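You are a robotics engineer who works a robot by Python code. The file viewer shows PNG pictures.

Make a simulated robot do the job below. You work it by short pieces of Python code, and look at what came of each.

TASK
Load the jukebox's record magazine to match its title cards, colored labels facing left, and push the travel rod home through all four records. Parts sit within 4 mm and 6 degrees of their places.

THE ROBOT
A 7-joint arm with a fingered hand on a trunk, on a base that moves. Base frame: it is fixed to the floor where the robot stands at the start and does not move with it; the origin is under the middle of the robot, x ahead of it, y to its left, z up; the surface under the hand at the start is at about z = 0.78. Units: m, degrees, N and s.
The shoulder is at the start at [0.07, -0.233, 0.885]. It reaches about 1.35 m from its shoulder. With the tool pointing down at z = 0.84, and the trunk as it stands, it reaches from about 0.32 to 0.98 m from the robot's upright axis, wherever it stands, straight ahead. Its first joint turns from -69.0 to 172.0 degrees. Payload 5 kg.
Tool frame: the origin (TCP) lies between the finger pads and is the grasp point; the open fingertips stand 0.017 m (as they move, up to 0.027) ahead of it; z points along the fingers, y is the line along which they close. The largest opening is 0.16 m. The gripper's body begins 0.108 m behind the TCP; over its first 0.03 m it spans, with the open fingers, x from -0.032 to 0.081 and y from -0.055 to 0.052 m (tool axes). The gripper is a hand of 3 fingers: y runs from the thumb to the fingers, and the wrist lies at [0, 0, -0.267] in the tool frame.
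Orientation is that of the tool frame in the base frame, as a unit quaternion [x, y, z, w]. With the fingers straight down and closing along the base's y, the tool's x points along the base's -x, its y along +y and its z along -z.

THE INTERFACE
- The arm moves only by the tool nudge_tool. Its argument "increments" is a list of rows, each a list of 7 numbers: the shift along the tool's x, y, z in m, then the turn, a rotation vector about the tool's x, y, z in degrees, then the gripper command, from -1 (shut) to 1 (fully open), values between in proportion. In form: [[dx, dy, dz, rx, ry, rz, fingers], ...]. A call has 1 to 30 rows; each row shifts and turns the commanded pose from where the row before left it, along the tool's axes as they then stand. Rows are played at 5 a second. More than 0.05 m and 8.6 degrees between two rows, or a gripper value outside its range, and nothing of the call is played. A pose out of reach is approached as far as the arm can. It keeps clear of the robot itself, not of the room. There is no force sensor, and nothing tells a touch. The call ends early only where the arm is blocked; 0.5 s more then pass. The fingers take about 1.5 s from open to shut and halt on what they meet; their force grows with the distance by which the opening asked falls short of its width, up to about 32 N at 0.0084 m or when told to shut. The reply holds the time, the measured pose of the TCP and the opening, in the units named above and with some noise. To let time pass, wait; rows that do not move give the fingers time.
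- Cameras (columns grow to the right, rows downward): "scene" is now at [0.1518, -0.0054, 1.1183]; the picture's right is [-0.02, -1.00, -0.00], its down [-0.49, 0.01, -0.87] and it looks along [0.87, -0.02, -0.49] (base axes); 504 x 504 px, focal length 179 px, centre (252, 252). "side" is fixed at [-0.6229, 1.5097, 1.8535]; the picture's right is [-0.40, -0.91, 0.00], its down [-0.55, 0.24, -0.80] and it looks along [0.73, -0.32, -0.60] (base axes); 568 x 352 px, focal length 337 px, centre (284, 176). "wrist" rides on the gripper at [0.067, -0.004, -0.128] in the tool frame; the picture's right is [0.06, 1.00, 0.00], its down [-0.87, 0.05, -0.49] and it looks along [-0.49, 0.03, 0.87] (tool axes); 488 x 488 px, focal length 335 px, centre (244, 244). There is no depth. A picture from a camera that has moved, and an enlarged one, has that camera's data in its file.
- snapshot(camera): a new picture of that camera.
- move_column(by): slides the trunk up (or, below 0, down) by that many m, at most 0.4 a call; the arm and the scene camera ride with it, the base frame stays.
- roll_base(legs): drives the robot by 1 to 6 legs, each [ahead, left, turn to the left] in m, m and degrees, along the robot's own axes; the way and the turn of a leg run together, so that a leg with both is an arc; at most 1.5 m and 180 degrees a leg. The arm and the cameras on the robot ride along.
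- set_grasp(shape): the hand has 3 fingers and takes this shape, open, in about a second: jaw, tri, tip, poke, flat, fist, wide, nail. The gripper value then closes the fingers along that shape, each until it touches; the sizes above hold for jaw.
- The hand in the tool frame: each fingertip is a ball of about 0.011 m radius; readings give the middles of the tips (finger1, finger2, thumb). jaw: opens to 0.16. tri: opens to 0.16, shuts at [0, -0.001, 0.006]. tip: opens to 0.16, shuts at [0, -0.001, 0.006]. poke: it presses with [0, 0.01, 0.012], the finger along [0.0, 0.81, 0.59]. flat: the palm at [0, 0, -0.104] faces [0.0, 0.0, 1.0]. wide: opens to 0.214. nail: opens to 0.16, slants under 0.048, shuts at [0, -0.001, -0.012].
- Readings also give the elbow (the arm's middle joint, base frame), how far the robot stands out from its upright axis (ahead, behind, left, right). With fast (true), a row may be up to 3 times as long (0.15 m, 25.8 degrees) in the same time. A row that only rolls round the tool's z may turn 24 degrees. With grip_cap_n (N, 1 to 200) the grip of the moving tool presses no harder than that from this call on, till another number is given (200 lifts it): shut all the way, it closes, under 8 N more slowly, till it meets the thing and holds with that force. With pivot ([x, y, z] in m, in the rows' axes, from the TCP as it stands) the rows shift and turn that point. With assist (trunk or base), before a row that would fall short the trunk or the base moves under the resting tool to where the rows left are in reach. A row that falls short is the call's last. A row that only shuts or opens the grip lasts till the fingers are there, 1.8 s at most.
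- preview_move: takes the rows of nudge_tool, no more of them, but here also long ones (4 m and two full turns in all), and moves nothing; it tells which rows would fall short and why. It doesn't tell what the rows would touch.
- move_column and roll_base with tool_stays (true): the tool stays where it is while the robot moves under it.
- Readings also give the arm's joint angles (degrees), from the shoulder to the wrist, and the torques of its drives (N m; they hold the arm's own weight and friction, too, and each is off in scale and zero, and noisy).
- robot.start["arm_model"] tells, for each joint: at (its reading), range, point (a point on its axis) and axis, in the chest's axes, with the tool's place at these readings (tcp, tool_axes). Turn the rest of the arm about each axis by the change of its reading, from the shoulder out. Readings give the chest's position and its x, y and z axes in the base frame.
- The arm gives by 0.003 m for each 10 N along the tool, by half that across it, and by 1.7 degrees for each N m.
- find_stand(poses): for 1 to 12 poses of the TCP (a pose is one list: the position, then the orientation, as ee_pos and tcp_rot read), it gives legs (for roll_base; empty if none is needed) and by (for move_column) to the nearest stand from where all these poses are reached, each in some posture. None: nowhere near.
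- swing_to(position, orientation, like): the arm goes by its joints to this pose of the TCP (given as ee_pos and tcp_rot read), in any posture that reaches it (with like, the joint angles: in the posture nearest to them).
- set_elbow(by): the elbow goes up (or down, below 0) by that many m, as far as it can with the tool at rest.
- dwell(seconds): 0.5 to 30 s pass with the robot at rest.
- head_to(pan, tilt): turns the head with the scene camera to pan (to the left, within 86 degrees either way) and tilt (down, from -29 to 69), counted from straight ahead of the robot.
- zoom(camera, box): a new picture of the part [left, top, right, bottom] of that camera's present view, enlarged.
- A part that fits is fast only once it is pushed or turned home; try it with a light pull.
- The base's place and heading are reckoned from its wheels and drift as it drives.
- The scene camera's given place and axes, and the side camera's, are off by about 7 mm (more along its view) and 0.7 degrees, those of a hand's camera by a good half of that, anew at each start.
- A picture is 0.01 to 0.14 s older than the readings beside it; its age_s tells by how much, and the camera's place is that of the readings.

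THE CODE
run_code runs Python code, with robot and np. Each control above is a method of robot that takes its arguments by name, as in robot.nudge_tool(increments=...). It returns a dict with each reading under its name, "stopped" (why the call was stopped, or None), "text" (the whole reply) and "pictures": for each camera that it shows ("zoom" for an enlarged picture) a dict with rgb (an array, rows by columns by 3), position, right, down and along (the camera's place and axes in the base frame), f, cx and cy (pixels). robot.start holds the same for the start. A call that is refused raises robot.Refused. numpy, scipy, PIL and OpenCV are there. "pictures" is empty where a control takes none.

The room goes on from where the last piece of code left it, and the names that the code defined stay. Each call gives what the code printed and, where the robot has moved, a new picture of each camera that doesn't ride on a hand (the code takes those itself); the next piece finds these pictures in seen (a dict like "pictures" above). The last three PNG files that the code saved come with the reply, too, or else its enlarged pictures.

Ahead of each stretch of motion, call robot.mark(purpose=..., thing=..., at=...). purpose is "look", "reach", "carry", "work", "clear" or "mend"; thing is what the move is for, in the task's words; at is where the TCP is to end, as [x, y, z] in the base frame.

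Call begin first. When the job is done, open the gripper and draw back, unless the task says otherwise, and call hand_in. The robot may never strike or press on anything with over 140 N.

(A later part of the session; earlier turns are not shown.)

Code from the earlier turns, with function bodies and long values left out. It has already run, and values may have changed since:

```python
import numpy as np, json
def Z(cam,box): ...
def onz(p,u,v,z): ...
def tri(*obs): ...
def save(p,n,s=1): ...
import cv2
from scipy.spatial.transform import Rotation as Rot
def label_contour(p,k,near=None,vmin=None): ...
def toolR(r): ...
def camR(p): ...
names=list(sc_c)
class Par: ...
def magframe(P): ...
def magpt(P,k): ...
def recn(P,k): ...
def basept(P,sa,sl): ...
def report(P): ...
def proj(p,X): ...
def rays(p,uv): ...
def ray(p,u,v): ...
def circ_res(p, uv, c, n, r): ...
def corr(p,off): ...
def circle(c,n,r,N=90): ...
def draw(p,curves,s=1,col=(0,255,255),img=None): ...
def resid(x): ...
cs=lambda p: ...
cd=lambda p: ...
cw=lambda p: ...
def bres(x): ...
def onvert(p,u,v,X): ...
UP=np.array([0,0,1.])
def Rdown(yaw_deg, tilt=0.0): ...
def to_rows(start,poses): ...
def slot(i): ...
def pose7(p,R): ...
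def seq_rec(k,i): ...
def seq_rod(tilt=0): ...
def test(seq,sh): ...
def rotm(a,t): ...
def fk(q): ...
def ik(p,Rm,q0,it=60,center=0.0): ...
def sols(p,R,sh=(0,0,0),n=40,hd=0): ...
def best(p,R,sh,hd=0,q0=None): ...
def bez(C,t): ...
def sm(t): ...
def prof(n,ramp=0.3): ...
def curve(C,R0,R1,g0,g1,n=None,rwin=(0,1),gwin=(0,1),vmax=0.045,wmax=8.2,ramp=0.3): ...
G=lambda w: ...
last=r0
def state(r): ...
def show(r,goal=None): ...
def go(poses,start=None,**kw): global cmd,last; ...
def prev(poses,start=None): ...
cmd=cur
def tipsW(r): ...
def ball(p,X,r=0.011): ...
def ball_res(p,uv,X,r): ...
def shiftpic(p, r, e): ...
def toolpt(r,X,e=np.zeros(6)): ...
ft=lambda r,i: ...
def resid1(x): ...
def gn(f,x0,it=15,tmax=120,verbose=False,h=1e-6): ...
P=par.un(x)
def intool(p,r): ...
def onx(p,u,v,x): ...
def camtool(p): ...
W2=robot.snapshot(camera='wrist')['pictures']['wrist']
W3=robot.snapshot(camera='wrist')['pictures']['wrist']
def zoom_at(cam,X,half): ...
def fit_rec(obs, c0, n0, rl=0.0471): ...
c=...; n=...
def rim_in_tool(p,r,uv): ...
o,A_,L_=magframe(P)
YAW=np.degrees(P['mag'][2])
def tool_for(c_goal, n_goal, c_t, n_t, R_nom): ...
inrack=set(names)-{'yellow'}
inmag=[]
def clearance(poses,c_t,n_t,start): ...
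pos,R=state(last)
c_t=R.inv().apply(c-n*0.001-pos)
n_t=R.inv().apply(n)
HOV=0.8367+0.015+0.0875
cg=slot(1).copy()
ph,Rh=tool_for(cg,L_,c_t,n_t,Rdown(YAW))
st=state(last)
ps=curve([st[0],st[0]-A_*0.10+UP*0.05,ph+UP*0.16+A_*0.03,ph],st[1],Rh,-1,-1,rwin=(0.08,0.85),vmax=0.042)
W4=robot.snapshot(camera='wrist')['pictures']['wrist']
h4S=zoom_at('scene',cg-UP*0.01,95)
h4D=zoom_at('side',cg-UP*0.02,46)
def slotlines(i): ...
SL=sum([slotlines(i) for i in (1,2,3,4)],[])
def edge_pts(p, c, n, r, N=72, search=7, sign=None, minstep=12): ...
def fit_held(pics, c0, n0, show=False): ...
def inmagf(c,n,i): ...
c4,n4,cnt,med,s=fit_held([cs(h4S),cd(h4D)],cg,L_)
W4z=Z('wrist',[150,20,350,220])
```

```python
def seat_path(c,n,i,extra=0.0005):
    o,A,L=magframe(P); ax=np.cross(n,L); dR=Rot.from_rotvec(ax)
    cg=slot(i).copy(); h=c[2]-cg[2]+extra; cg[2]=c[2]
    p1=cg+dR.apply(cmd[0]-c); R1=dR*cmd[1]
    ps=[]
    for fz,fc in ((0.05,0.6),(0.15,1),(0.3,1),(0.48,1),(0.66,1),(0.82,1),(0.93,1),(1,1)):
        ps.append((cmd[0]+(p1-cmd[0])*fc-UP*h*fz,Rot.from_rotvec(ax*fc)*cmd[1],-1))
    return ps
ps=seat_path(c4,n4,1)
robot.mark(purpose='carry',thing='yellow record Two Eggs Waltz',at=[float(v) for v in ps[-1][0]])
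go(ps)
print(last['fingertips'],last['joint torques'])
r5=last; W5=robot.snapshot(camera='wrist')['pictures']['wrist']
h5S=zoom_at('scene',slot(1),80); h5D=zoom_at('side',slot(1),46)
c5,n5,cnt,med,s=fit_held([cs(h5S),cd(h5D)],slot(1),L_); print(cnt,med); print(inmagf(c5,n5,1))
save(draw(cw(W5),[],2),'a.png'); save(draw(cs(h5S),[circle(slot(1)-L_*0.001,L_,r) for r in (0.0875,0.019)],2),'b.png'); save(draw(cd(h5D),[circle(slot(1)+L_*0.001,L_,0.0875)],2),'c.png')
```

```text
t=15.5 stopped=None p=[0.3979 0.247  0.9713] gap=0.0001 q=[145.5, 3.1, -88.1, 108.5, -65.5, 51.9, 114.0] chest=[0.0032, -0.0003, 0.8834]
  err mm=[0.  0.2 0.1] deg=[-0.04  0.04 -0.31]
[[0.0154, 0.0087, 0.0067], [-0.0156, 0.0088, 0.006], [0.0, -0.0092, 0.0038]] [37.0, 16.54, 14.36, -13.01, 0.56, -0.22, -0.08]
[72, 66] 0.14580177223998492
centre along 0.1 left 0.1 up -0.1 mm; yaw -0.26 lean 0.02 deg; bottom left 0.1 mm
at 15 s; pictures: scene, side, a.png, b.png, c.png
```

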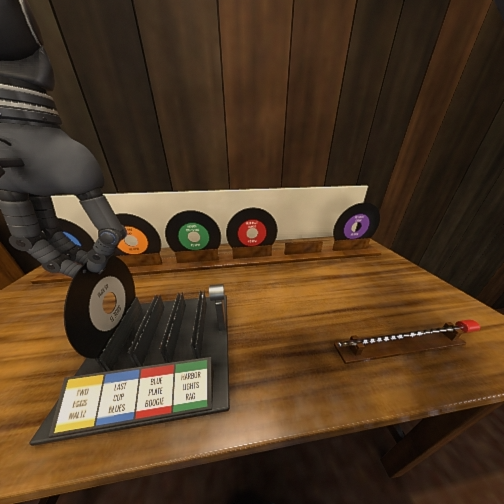

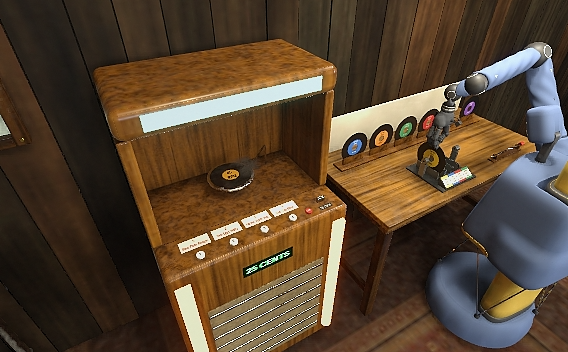

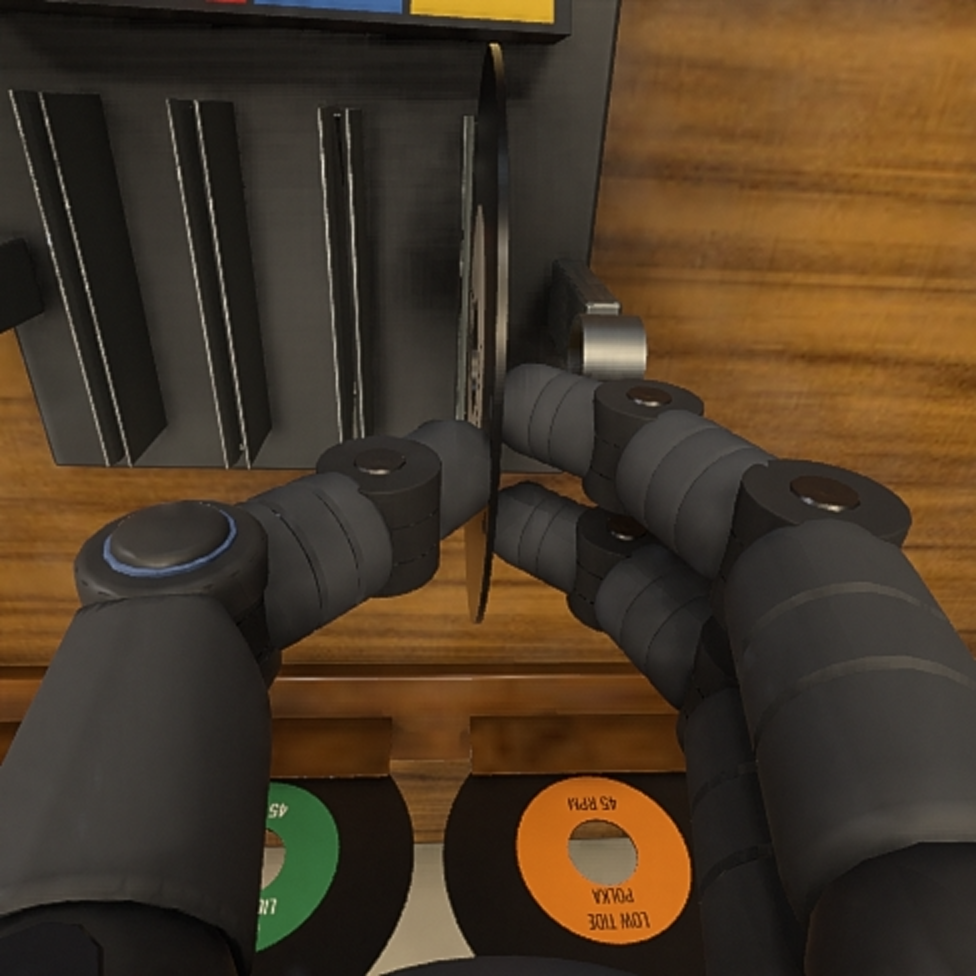

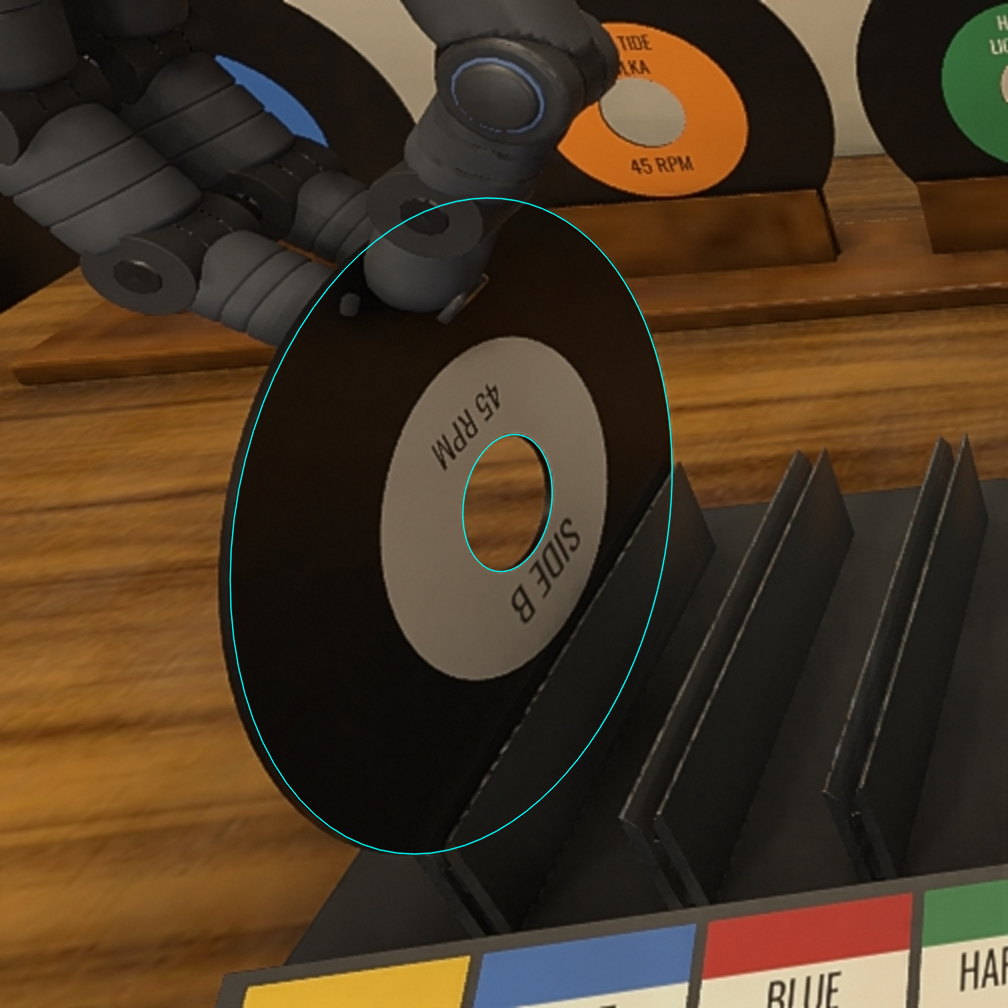

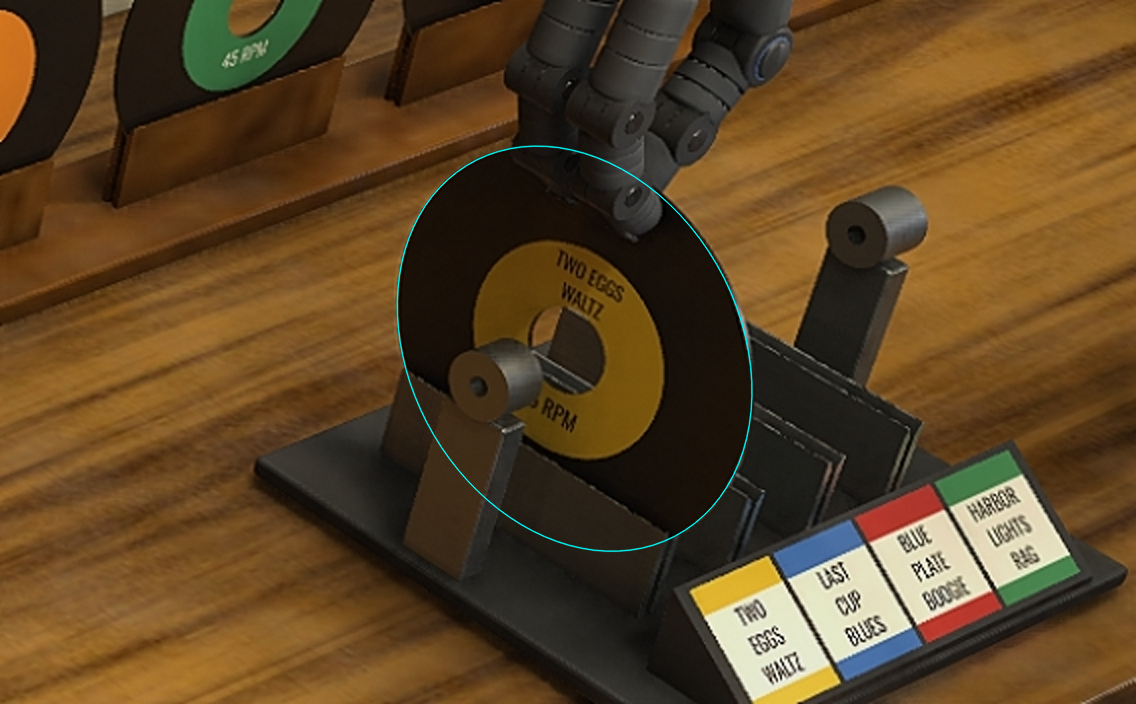

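```python
W5z=Z('wrist',[0,20,260,280])
robot.mark(purpose='clear',thing='yellow record Two Eggs Waltz',at=[float(v) for v in cmd[0]+UP*0.15])
go([(cmd[0],cmd[1],G(0.035))])
last=robot.move_column(by=0.15); show(last); cmd=state(last); r6=last
h6S=zoom_at('scene',slot(1),70); h6D=zoom_at('side',slot(1),46)
c6,n6,cnt,med,s=fit_held([cs(h6S),cd(h6D)],slot(1),L_); print(cnt,med); print(inmagf(c6,n6,1))
W6=robot.snapshot(camera='wrist')['pictures']['wrist']
save(draw(cw(W6),SL,2),'a.png'); save(draw(cs(h6S),SL+[circle(slot(1)-L_*0.001,L_,r) for r in (0.0875,0.019)],2),'b.png')
```

```text
t=16.8 stopped=None p=[0.3982 0.2471 0.9713] gap=0.0355 q=[145.5, 3.1, -88.2, 108.5, -65.5, 51.9, 114.0] chest=[0.0032, -0.0003, 0.8834]
  err mm=[0.3 0.3 0.1] deg=[-0.04  0.04 -0.31]
t=19.2 stopped=None p=[0.4001 0.2467 1.1202] gap=0.036 q=[145.9, 3.2, -88.6, 108.5, -64.9, 52.1, 114.1] chest=[0.0034, -0.0004, 1.0333]
[72, 66] 0.21444823221584935
centre along 0.2 left -2.5 up -0.5 mm; yaw 0.06 lean 1.97 deg; bottom left 0.5 mm
at 19 s; pictures: scene, side, a.png, b.png
```

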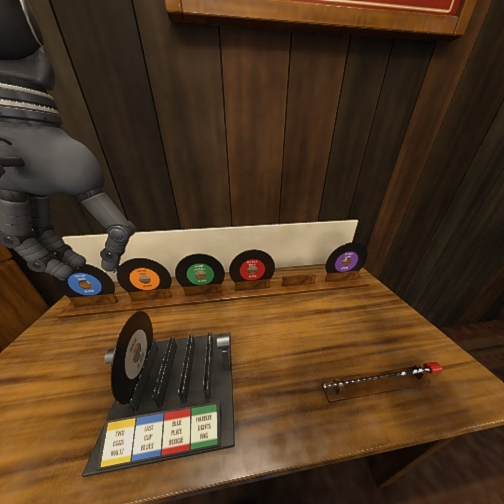

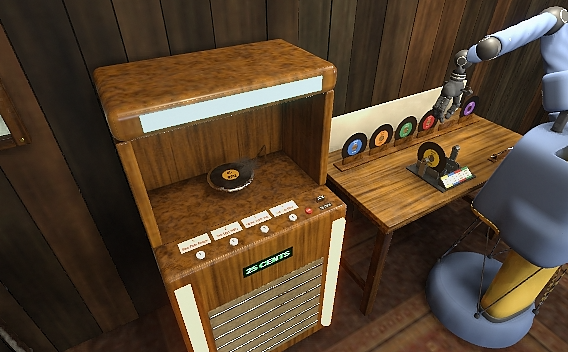

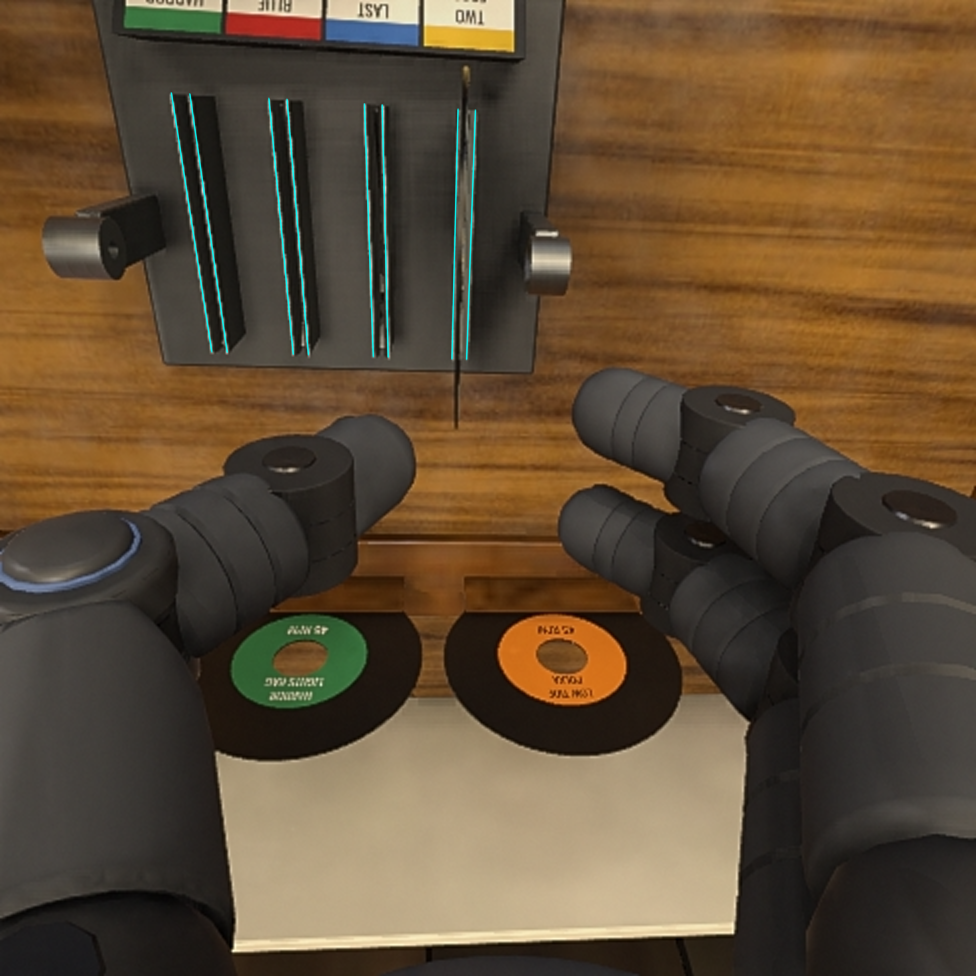

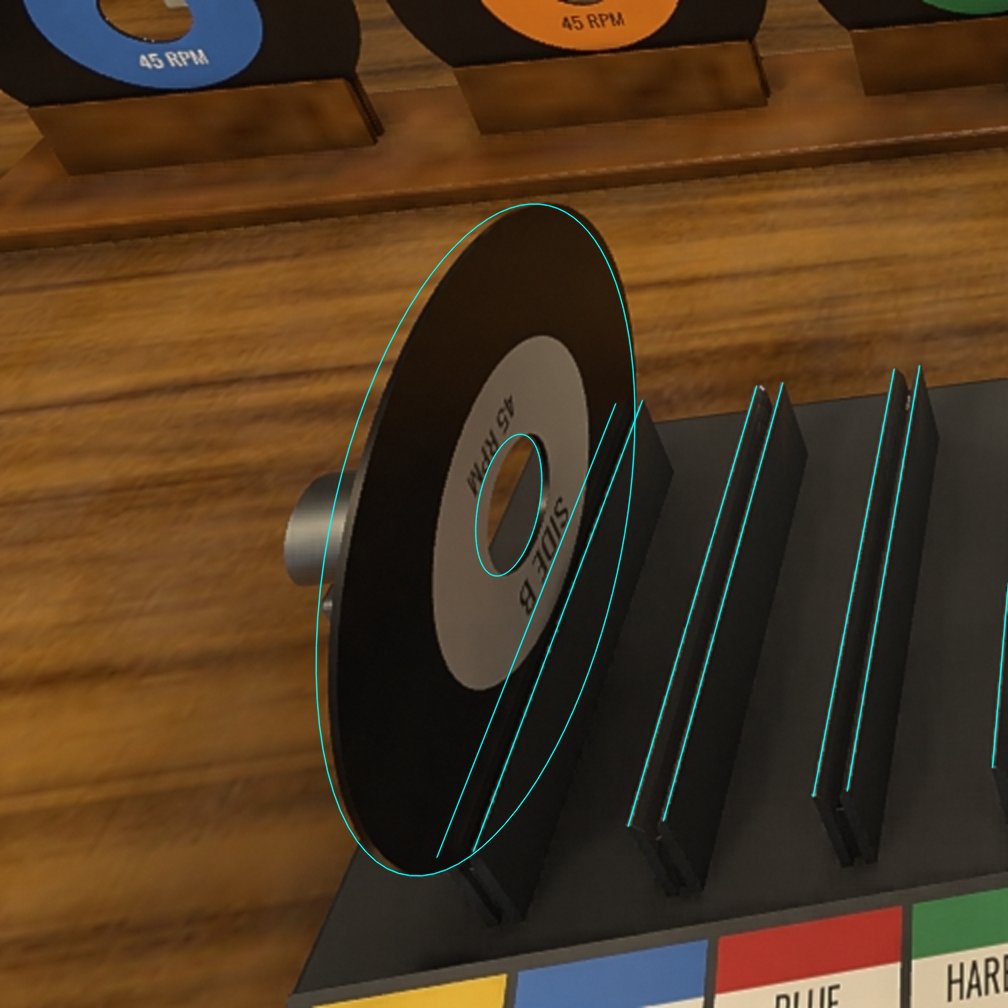

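```python
sd_=robot.snapshot(camera='side')['pictures']['side']; tl=Z('side',[320,180,540,340]); save(tl,'a.png',2)
q=cd(sd_)
print('table corner',onz(q,386,226,0.781),'leg foot',onz(q,367,312,0.0),'jukebox foot',onz(q,325,328,0.0))
print(last['stands out'],last['robot x, y, heading'])
cb=P['rblue'][:3]+A_*0.0005
sh=np.array([-0.03,0.25,0])
ps=curve([cmd[0],cb+UP*0.2-sh,cb+UP*0.125-sh],cmd[1],Rdown(YAW+90),G(0.035),G(0.035),rwin=(0,0.95))
print(len(ps),prev(ps+[(cb+UP*0.075-sh,Rdown(YAW+90),0)]))
# rod from the raised scene camera
kS2=zoom_at('scene',np.array([0.385,-0.445,0.81]),22); tS2=zoom_at('scene',np.array([0.354,-0.18,0.81]),22)
save(np.hstack([kS2['rgb'],tS2['rgb']]),'b.png',1.5)
```

```text
table corner [0.1694 0.6782 0.781 ] leg foot [0.2094 0.6164 0.    ] jukebox foot [0.2218 0.8939 0.    ]
[0.478, 0.28, 0.322, 0.316] [0.0008, 0.0007, 0.0]
15 every row is in reach
at 19 s; pictures: scene, side, a.png, b.png
```

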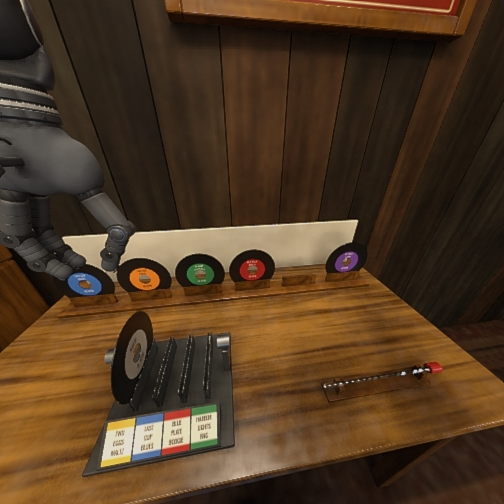

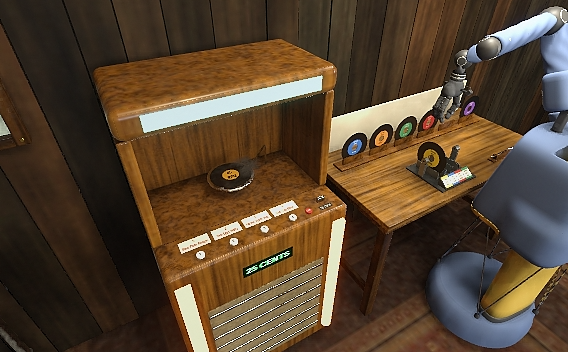

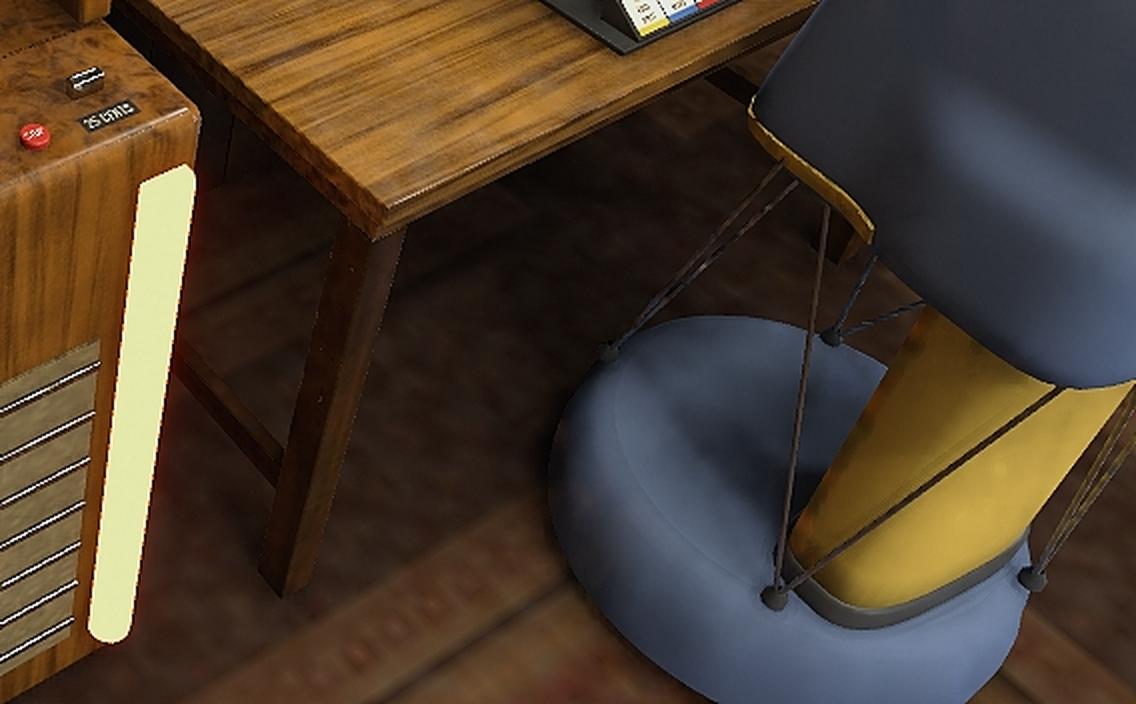

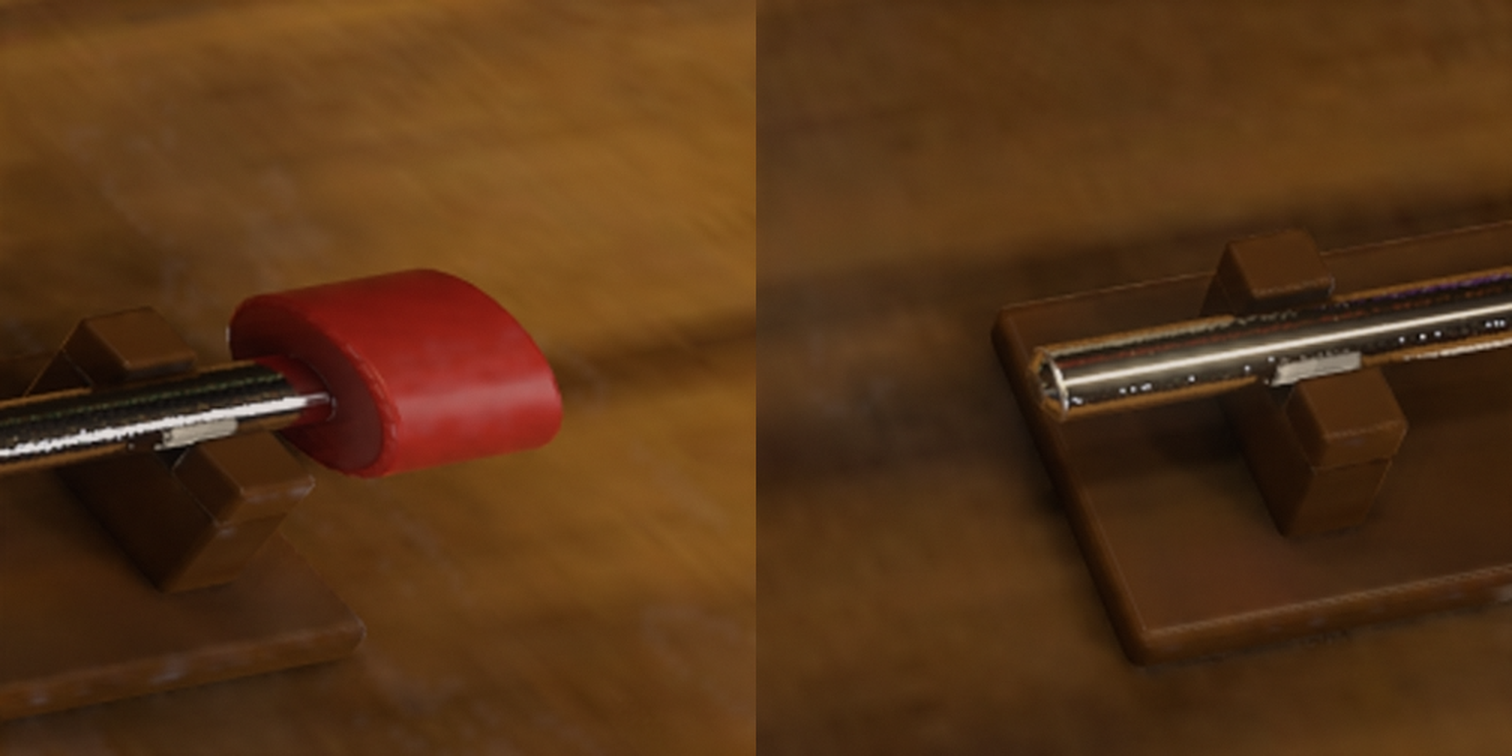

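```python
robot.mark(purpose='reach',thing='blue record Last Cup Blues',at=[float(v) for v in cb+UP*0.076])
last=robot.roll_base(legs=[[-0.035,0.25,0]]); show(last); cmd=state(last); print(last['robot x, y, heading'])
r7=last
# odometry frame -> true frame: planar correction OFF (x,y,angle) about the robot's place
def fixodo(p,off,piv):
    R=Rot.from_euler('z',off[2]); q=dict(p); q['position']=piv+np.array([off[0],off[1],0])+R.apply(p['position']-piv)
    for k in('right','down','along'): q[k]=R.apply(p[k])
    return q
PIV=np.array([*last['robot x, y, heading'][:2],0]); OFF=np.zeros(3)
cs=lambda p:fixodo(corr(p,P['scene']),OFF,PIV); cw=lambda p:fixodo(corr(p,P['wrist']),OFF,PIV)
def zoom_at(cam,X,half):
    p=robot.snapshot(camera=cam)['pictures'][cam]; u,v=proj({'scene':cs,'side':cd,'wrist':cw}[cam](p),X); H,W=p['rgb'].shape[:2]
    hv=half*H/W
    u=np.clip(u,half,W-half); v=np.clip(v,hv,H-hv)
    return Z(cam,[int(round(u-half)),int(round(v-hv)),int(round(u+half)),int(round(v+hv))])
rec7={k:zoom_at('scene',P['r'+k][:3],42) for k in ['blue','orange','green','red','purple']}
m7=zoom_at('scene',o,85)
cvs=[circle(P['r'+k][:3],recn(P,k),0.0471) for k in rec7]
save(np.hstack([draw(cs(p),cvs) for p in rec7.values()]),'a.png',0.75); save(draw(cs(m7),SL,2),'b.png')
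```

```text
t=21.4 stopped=None p=[0.3646 0.4978 1.1201] gap=0.036 q=[146.0, 3.1, -88.5, 108.4, -65.0, 52.2, 114.1] chest=[-0.0316, 0.2497, 1.0327]
[-0.0393, 0.2468, 0.1]
at 21 s; pictures: scene, side, a.png, b.png
```

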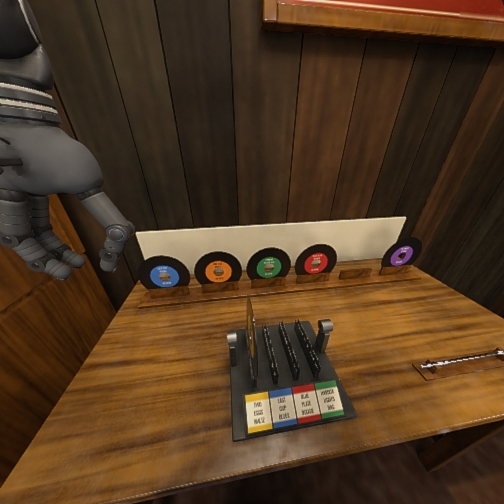

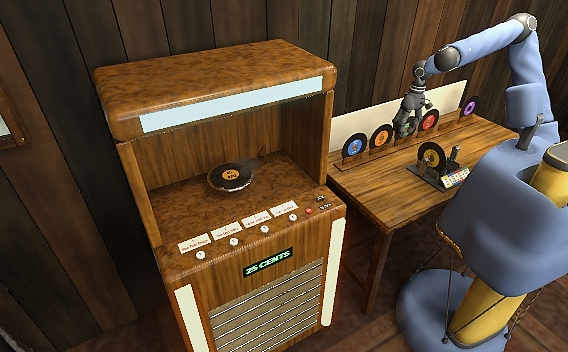

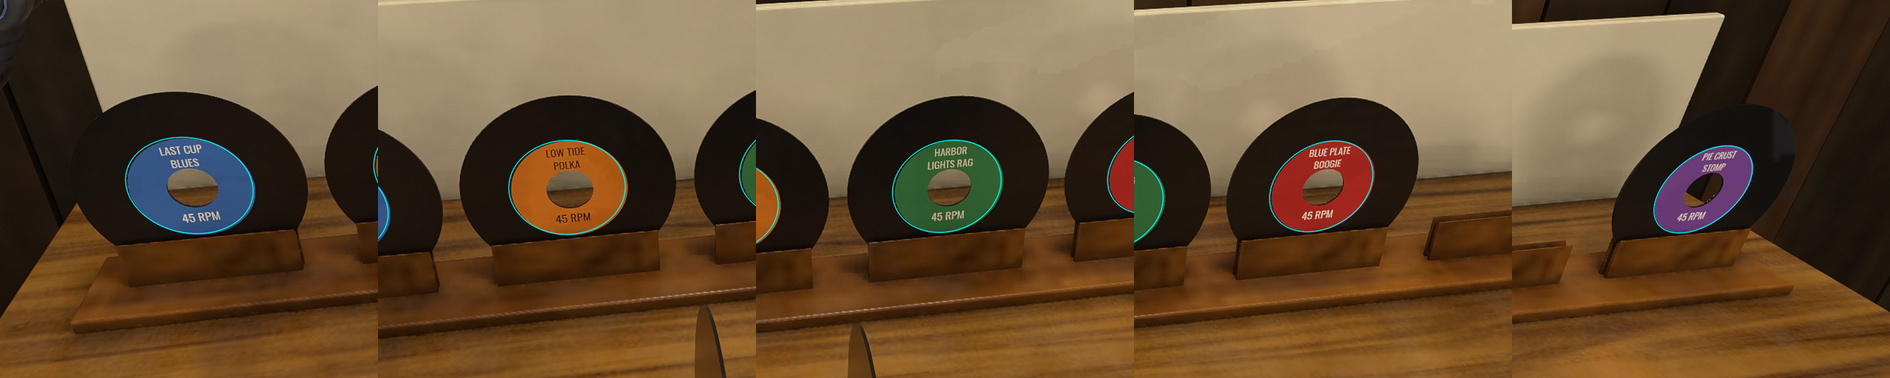

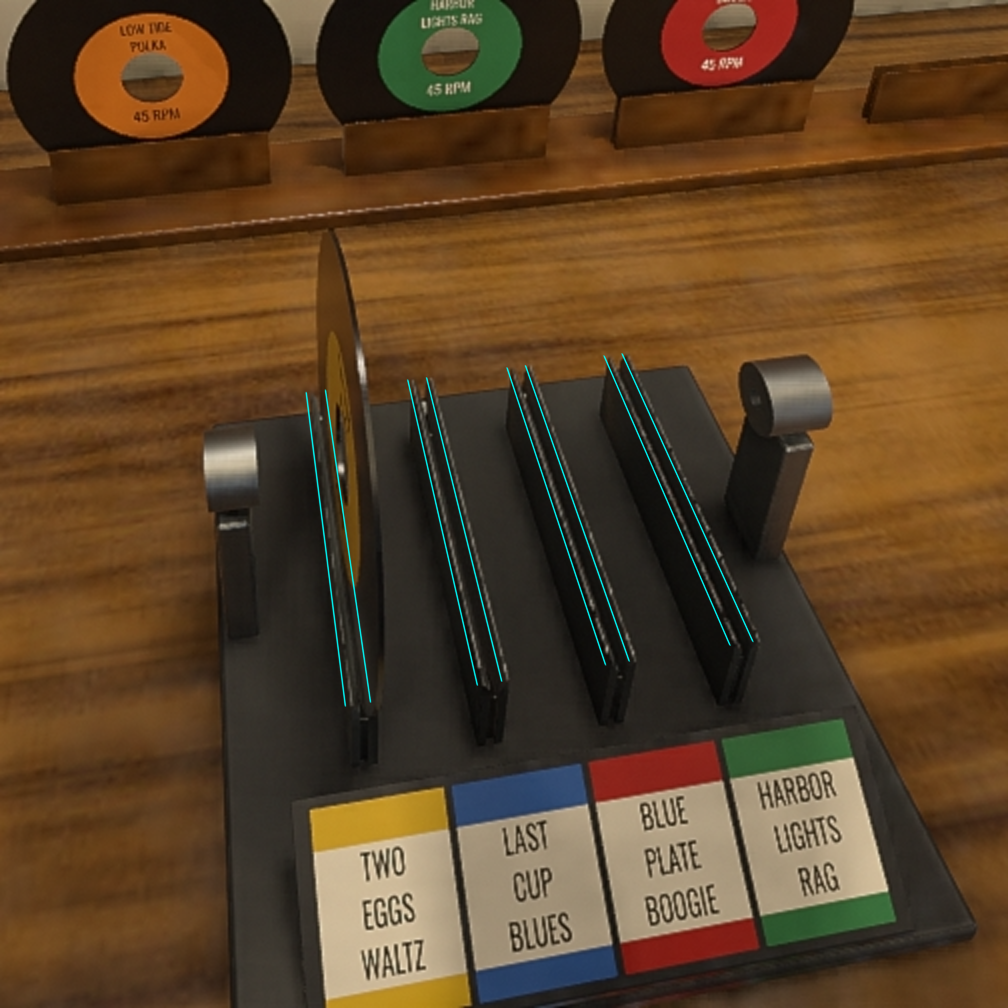

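```python
def register(recs,pts):
    global OFF
    E=[]
    for k,p in recs.items():
        e=edge_pts(cs(p),P['r'+k][:3],recn(P,k),0.0471,N=36,search=12,sign=-1,minstep=25); E.append((k,p,e))
    def f(x):
        r=[circ_res(fixodo(corr(p,P['scene']),x,PIV),e,P['r'+k][:3],recn(P,k),0.0471)/2 for k,p,e in E]
        r+=[(proj(fixodo(corr(p,P['scene']),x,PIV),X)-np.array(uv))/0.7 for p,X,uv in pts]
        r=np.concatenate(r); return np.sign(r)*np.sqrt(2*np.log1p(r*r/2))
    OFF,r,s=gn(f,OFF); print('OFF',OFF,'+-',s,'median',np.median(np.abs(r)),[len(e) for k,p,e in E],np.round(r[len(r)-2*len(pts):],1))
register(rec7,[(m7,magpt(P,k),np.array(uv)/2) for k,uv in [('2nl',(484,687)),('2nr',(508,682)),('3nl',(612,666)),('3nr',(636,662)),('4nl',(737,645)),('4nr',(760,641))]])
def t2o(X,R=None):
    Rz=Rot.from_euler('z',-OFF[2]); Y=PIV+Rz.apply(np.array(X)-PIV-np.array([OFF[0],OFF[1],0]))
    return Y if R is None else (Y,Rz*R)
def o2t(X,R=None):
    Rz=Rot.from_euler('z',OFF[2]); Y=PIV+np.array([OFF[0],OFF[1],0])+Rz.apply(np.array(X)-PIV)
    return Y if R is None else (Y,Rz*R)
def gtarget(k): return P['r'+k][:3]+A_*(0.001-0.07*P['r'+k][4])
hov,Rg=t2o(gtarget('blue')+UP*0.12,Rdown(YAW+90))
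ps=curve([cmd[0],hov+UP*0.08,hov],cmd[1],Rg,G(0.035),G(0.035),rwin=(0,0.95))
print(len(ps),prev(ps+[(hov-UP*0.045,Rg,0)]))
robot.mark(purpose='reach',thing='blue record Last Cup Blues',at=[float(v) for v in hov-UP*0.044])
go(ps)
r8=last; W8z=Z('wrist',[130,10,400,300])
save(draw(cw(W8z),[circle(P['rblue'][:3]+A_*0.001,recn(P,'blue'),0.0875)],2),'a.png')
```

```text
OFF [ 0.0006  0.0035 -0.0024] +- [0.0002 0.0003 0.0004] median 0.10103456776268555 [35, 36, 36, 36, 36] [ 0.5 -0.4  0.7  0.3  0.5 -0.2  0.2 -0.1 -0.   0.5 -0.1  0.7]
15 every row is in reach
t=24.8 stopped=None p=[0.6423 0.5466 1.0043] gap=0.036 q=[144.9, -13.3, -125.2, 84.0, -42.8, 57.4, 8.3] chest=[-0.0318, 0.2492, 1.0322]
  err mm=[-0.6  0.6 -1.1] deg=[-0.25  0.07  0.23]
at 25 s; pictures: scene, side, a.png
```

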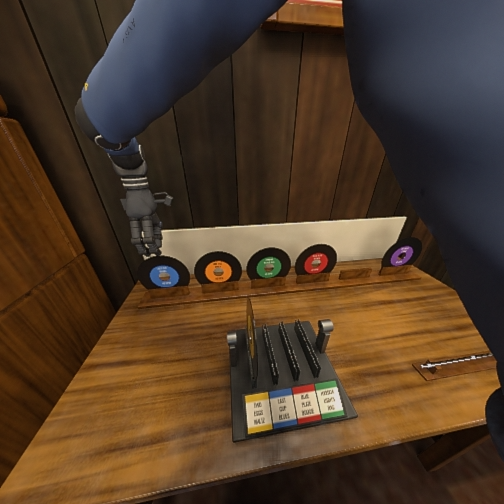

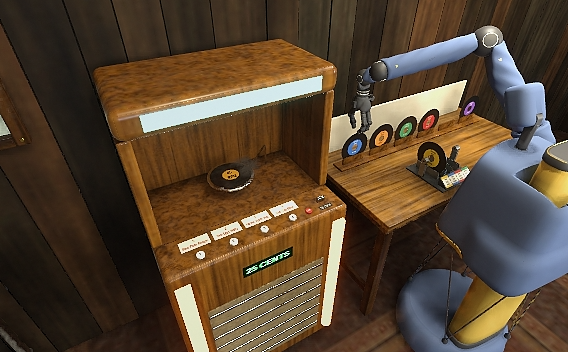

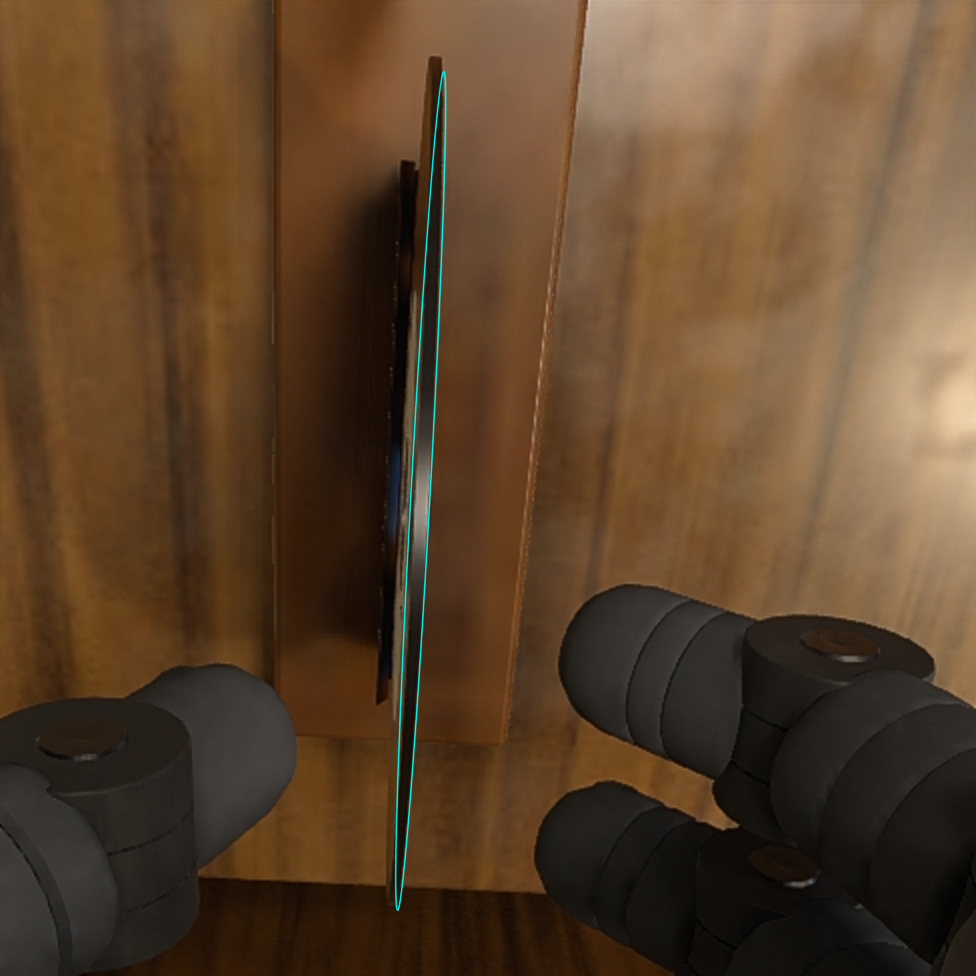

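```python
CAMT=corr(dict(position=np.array([0.067,-0.004,-0.1283]),right=np.array([0.0625,0.998,0.0015]),down=np.cross([-0.4918,0.0293,0.8702],[0.0625,0.998,0.0015]),along=np.array([-0.4918,0.0293,0.8702])),P['wrist'])
def wtool(p):
    q=dict(p); q.update({k:CAMT[k] for k in('position','right','down','along')}); return q
def rim_xz(p,uv):
    q=wtool(p); d=rays(q,uv)[:,[0,2]]; d/=np.linalg.norm(d,axis=1)[:,None]
    m=d.sum(0); m/=np.linalg.norm(m); half=np.arccos(d[0]@d[1])/2
    return q['position'][[0,2]]+m*0.0875/np.sin(half)
xz=rim_xz(W8z,np.array([(435,57),(395,908)])/2); print(xz, rim_xz(W2,np.array([(505,40),(482,636)])/2), rim_xz(W3,np.array([(498,45),(480,621)])/2))
GD=0.076
g=cmd[0]+cmd[1].apply([xz[0]-0.0015,-0.0015,0])-UP*(xz[1]-GD)
print(g-cmd[0])
ps=curve([cmd[0],np.r_[g[:2],cmd[0][2]-0.015],g],cmd[1],cmd[1],G(0.035),G(0.02),n=5)+[(g,cmd[1],-1)]
robot.mark(purpose='reach',thing='blue record Last Cup Blues',at=[float(v) for v in g])
go(ps,grip_cap_n=20); print(last['fingertips'])
W9=robot.snapshot(camera='wrist')['pictures']['wrist']
robot.mark(purpose='carry',thing='blue record Last Cup Blues',at=[float(v) for v in slot(2)+UP*0.08])
ps=[(g+UP*h,cmd[1],-1) for h in (0.002,0.006,0.013,0.025,0.042,0.062,0.078,0.085)]
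print(prev(ps))
go(ps); print(last['fingertips'])
W10=robot.snapshot(camera='wrist')['pictures']['wrist']
save(np.hstack([W9['rgb'][:,122:366],W10['rgb'][:,122:366]]),'a.png',2)
c_=o2t(cmd[0])-UP*0.08
hS=zoom_at('scene',c_,42); hD=zoom_at('side',c_,40)
c,n,cnt,med,s=fit_held([cs(hS),cd(hD)],c_,-A_); pos,R=o2t(*state(last)); print(cnt,med,R.inv().apply(c-pos),R.inv().apply(n))
save(draw(cs(hS),[circle(c,n,0.0875)],1.5),'b.png')
```

```text
[0.0009 0.1181] [0.0014 0.0775] [0.0008 0.085 ]
[ 0.0014  0.0008 -0.0421]
t=27.7 stopped=None p=[0.6425 0.5476 0.9628] gap=0.0 q=[142.1, -13.3, -125.0, 85.7, -42.5, 53.4, 9.4] chest=[-0.0316, 0.2491, 1.0322]
  err mm=[-1.8  0.8 -0.5] deg=[-0.33  0.14  0.23]
[[0.0145, 0.0093, 0.0058], [-0.0154, 0.0089, 0.0063], [0.0002, -0.0101, 0.0039]]
every row is in reach
t=29.7 stopped=None p=[0.6441 0.5464 1.0466] gap=0.0 q=[146.1, -13.2, -124.0, 80.6, -47.5, 60.8, 3.9] chest=[-0.0316, 0.249, 1.032]
  err mm=[-0.2 -0.4 -1.7] deg=[-0.17  0.15  0.23]
[[0.0144, 0.0085, 0.0056], [-0.0154, 0.0089, 0.0063], [0.0002, -0.0101, 0.0039]]
[72, 72] 0.16157940469777096 [-0.0003 -0.003   0.077 ] [0.0232 0.9991 0.0365]
at 30 s; pictures: scene, side, a.png, b.png
```

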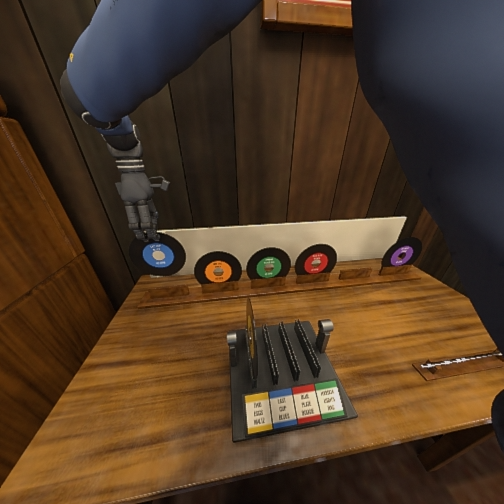

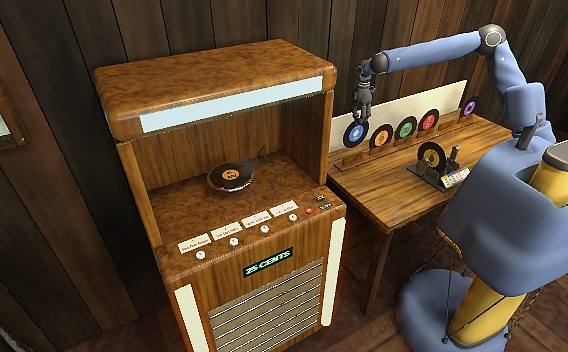

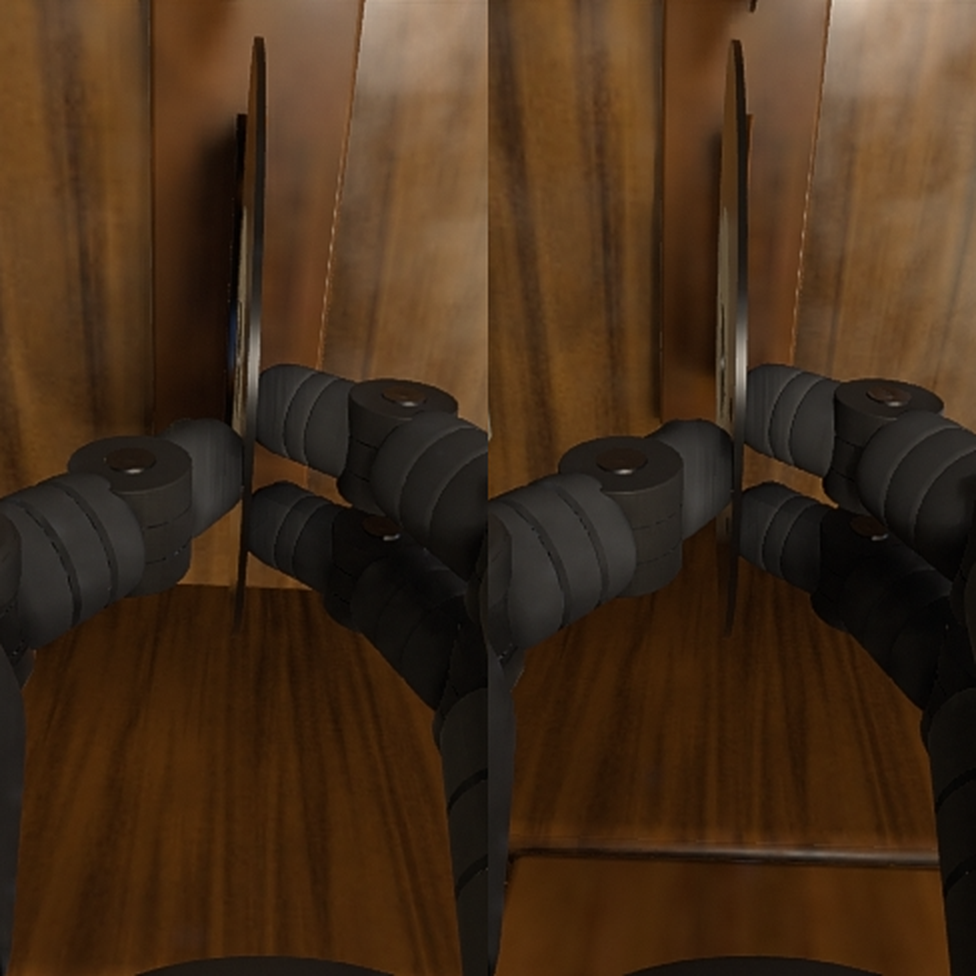

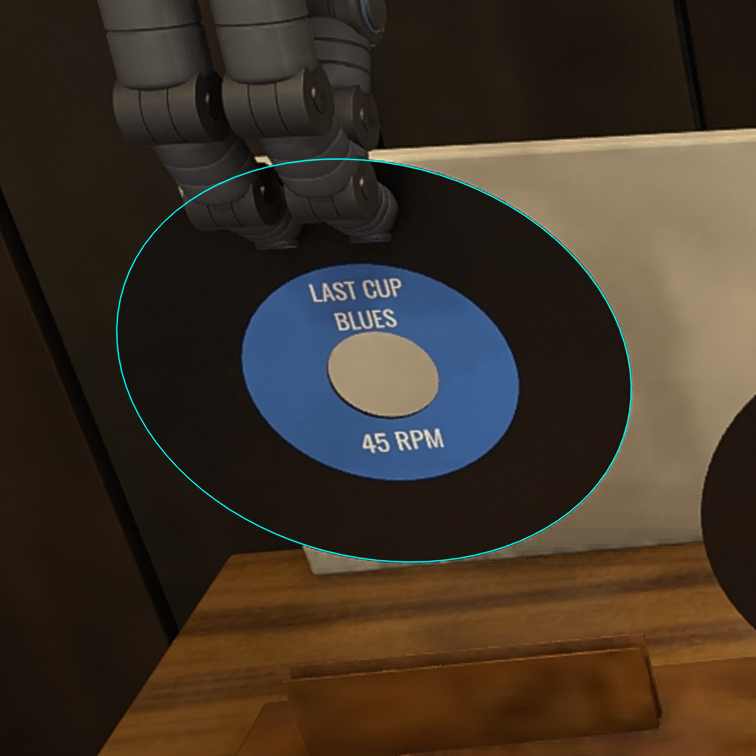

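```python
c_t=R.inv().apply(c-pos); n_t=R.inv().apply(n)
inrack={'orange','green','red','purple'}; inmag=[1]
for leg in ([-0.115,-0.33],[-0.13,-0.31]):
    path=[(pos+np.r_[leg,0]*f,R,-1) for f in np.linspace(0.02,1,50)]
    print(leg,clearance(path,c_t,n_t,(pos,R)))
    shf=np.r_[leg,0]
    def tst(seq): 
        t=robot.preview_move(increments=to_rows(cmd,[(t2o(p)-shf,R_,g_) for p,R_,g_ in seq]))['text'].split('\n')[0]; return t[:150]
    print(tst(seq_rec('blue',2)[3:]+seq_rec('red',3)+seq_rec('green',4))); print(tst(seq_rec('green',4)[3:]+seq_rod()))
```

```text
[-0.115, -0.33] {'walls': 79, 'orange': 9, 'slot1': 46}
every row is in reach
every row is in reach
[-0.13, -0.31] {'walls': 69, 'orange': 11, 'slot1': 34}
every row is in reach
every row is in reach
at 30 s; pictures: scene, side
```

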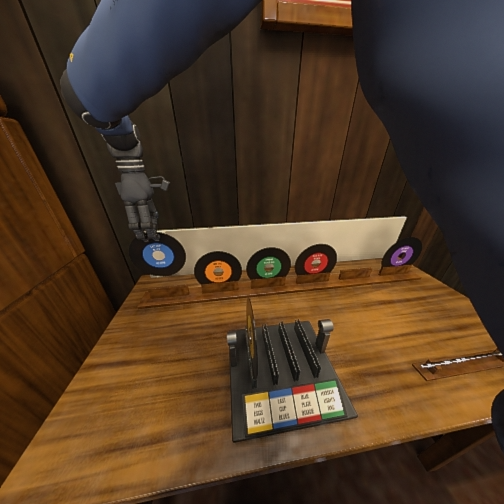

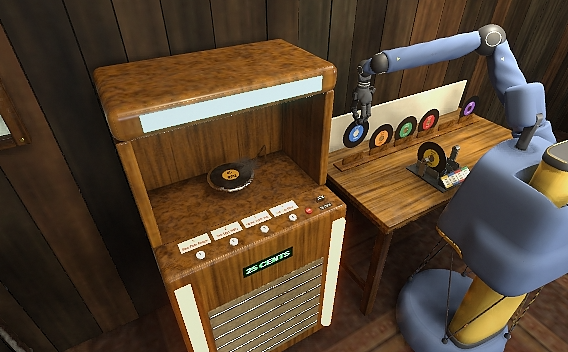

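```python
leg=[-0.118,-0.33]; shf=np.r_[leg,0.04]
path=[(pos+UP*0.04+np.r_[leg,0]*f,R,-1) for f in np.linspace(0.02,1,50)]
cl=clearance(path,c_t,n_t,(pos+UP*0.04,R)); print(cl)
a_=tst(seq_rec('blue',2)[3:]+seq_rec('red',3)+seq_rec('green',4)); b_=tst(seq_rec('green',4)[3:]+seq_rod()); print(a_,b_)
if min(cl.values())>=17 and a_.startswith('every') and b_.startswith('every'):
    robot.mark(purpose='carry',thing='blue record Last Cup Blues',at=[float(v) for v in slot(2)+UP*0.077])
    last=robot.move_column(by=0.04); show(last)
    last=robot.roll_base(legs=[[*leg,0]]); show(last); cmd=state(last); print(last['robot x, y, heading'])
    newpiv=np.array([*last['robot x, y, heading'][:2],0]); OFF=np.r_[(o2t(newpiv)-newpiv)[:2],OFF[2]]; PIV=newpiv
    rec11={k:zoom_at('scene',P['r'+k][:3],42) for k in ['red','purple']}
    m11=zoom_at('scene',o,60)
    cvs=[circle(P['r'+k][:3],recn(P,k),0.0471) for k in rec11]
    save(np.hstack([draw(cs(p),cvs) for p in rec11.values()]),'a.png'); save(draw(cs(m11),SL,2),'b.png')
```

```text
{'orange': 21, 'slot1': 51}
every row is in reach every row is in reach
t=30.8 stopped=None p=[0.6451 0.5465 1.0871] gap=0.0 q=[145.9, -13.2, -123.6, 80.3, -48.8, 60.8, 3.1] chest=[-0.0317, 0.2496, 1.0717]
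t=33.4 stopped=None p=[0.5238 0.2207 1.0881] gap=0.0 q=[145.9, -13.1, -123.5, 80.3, -48.8, 60.8, 3.1] chest=[-0.1494, -0.0774, 1.0716]
[-0.1527, -0.0739, -0.2]
at 33 s; pictures: scene, side, a.png, b.png
```

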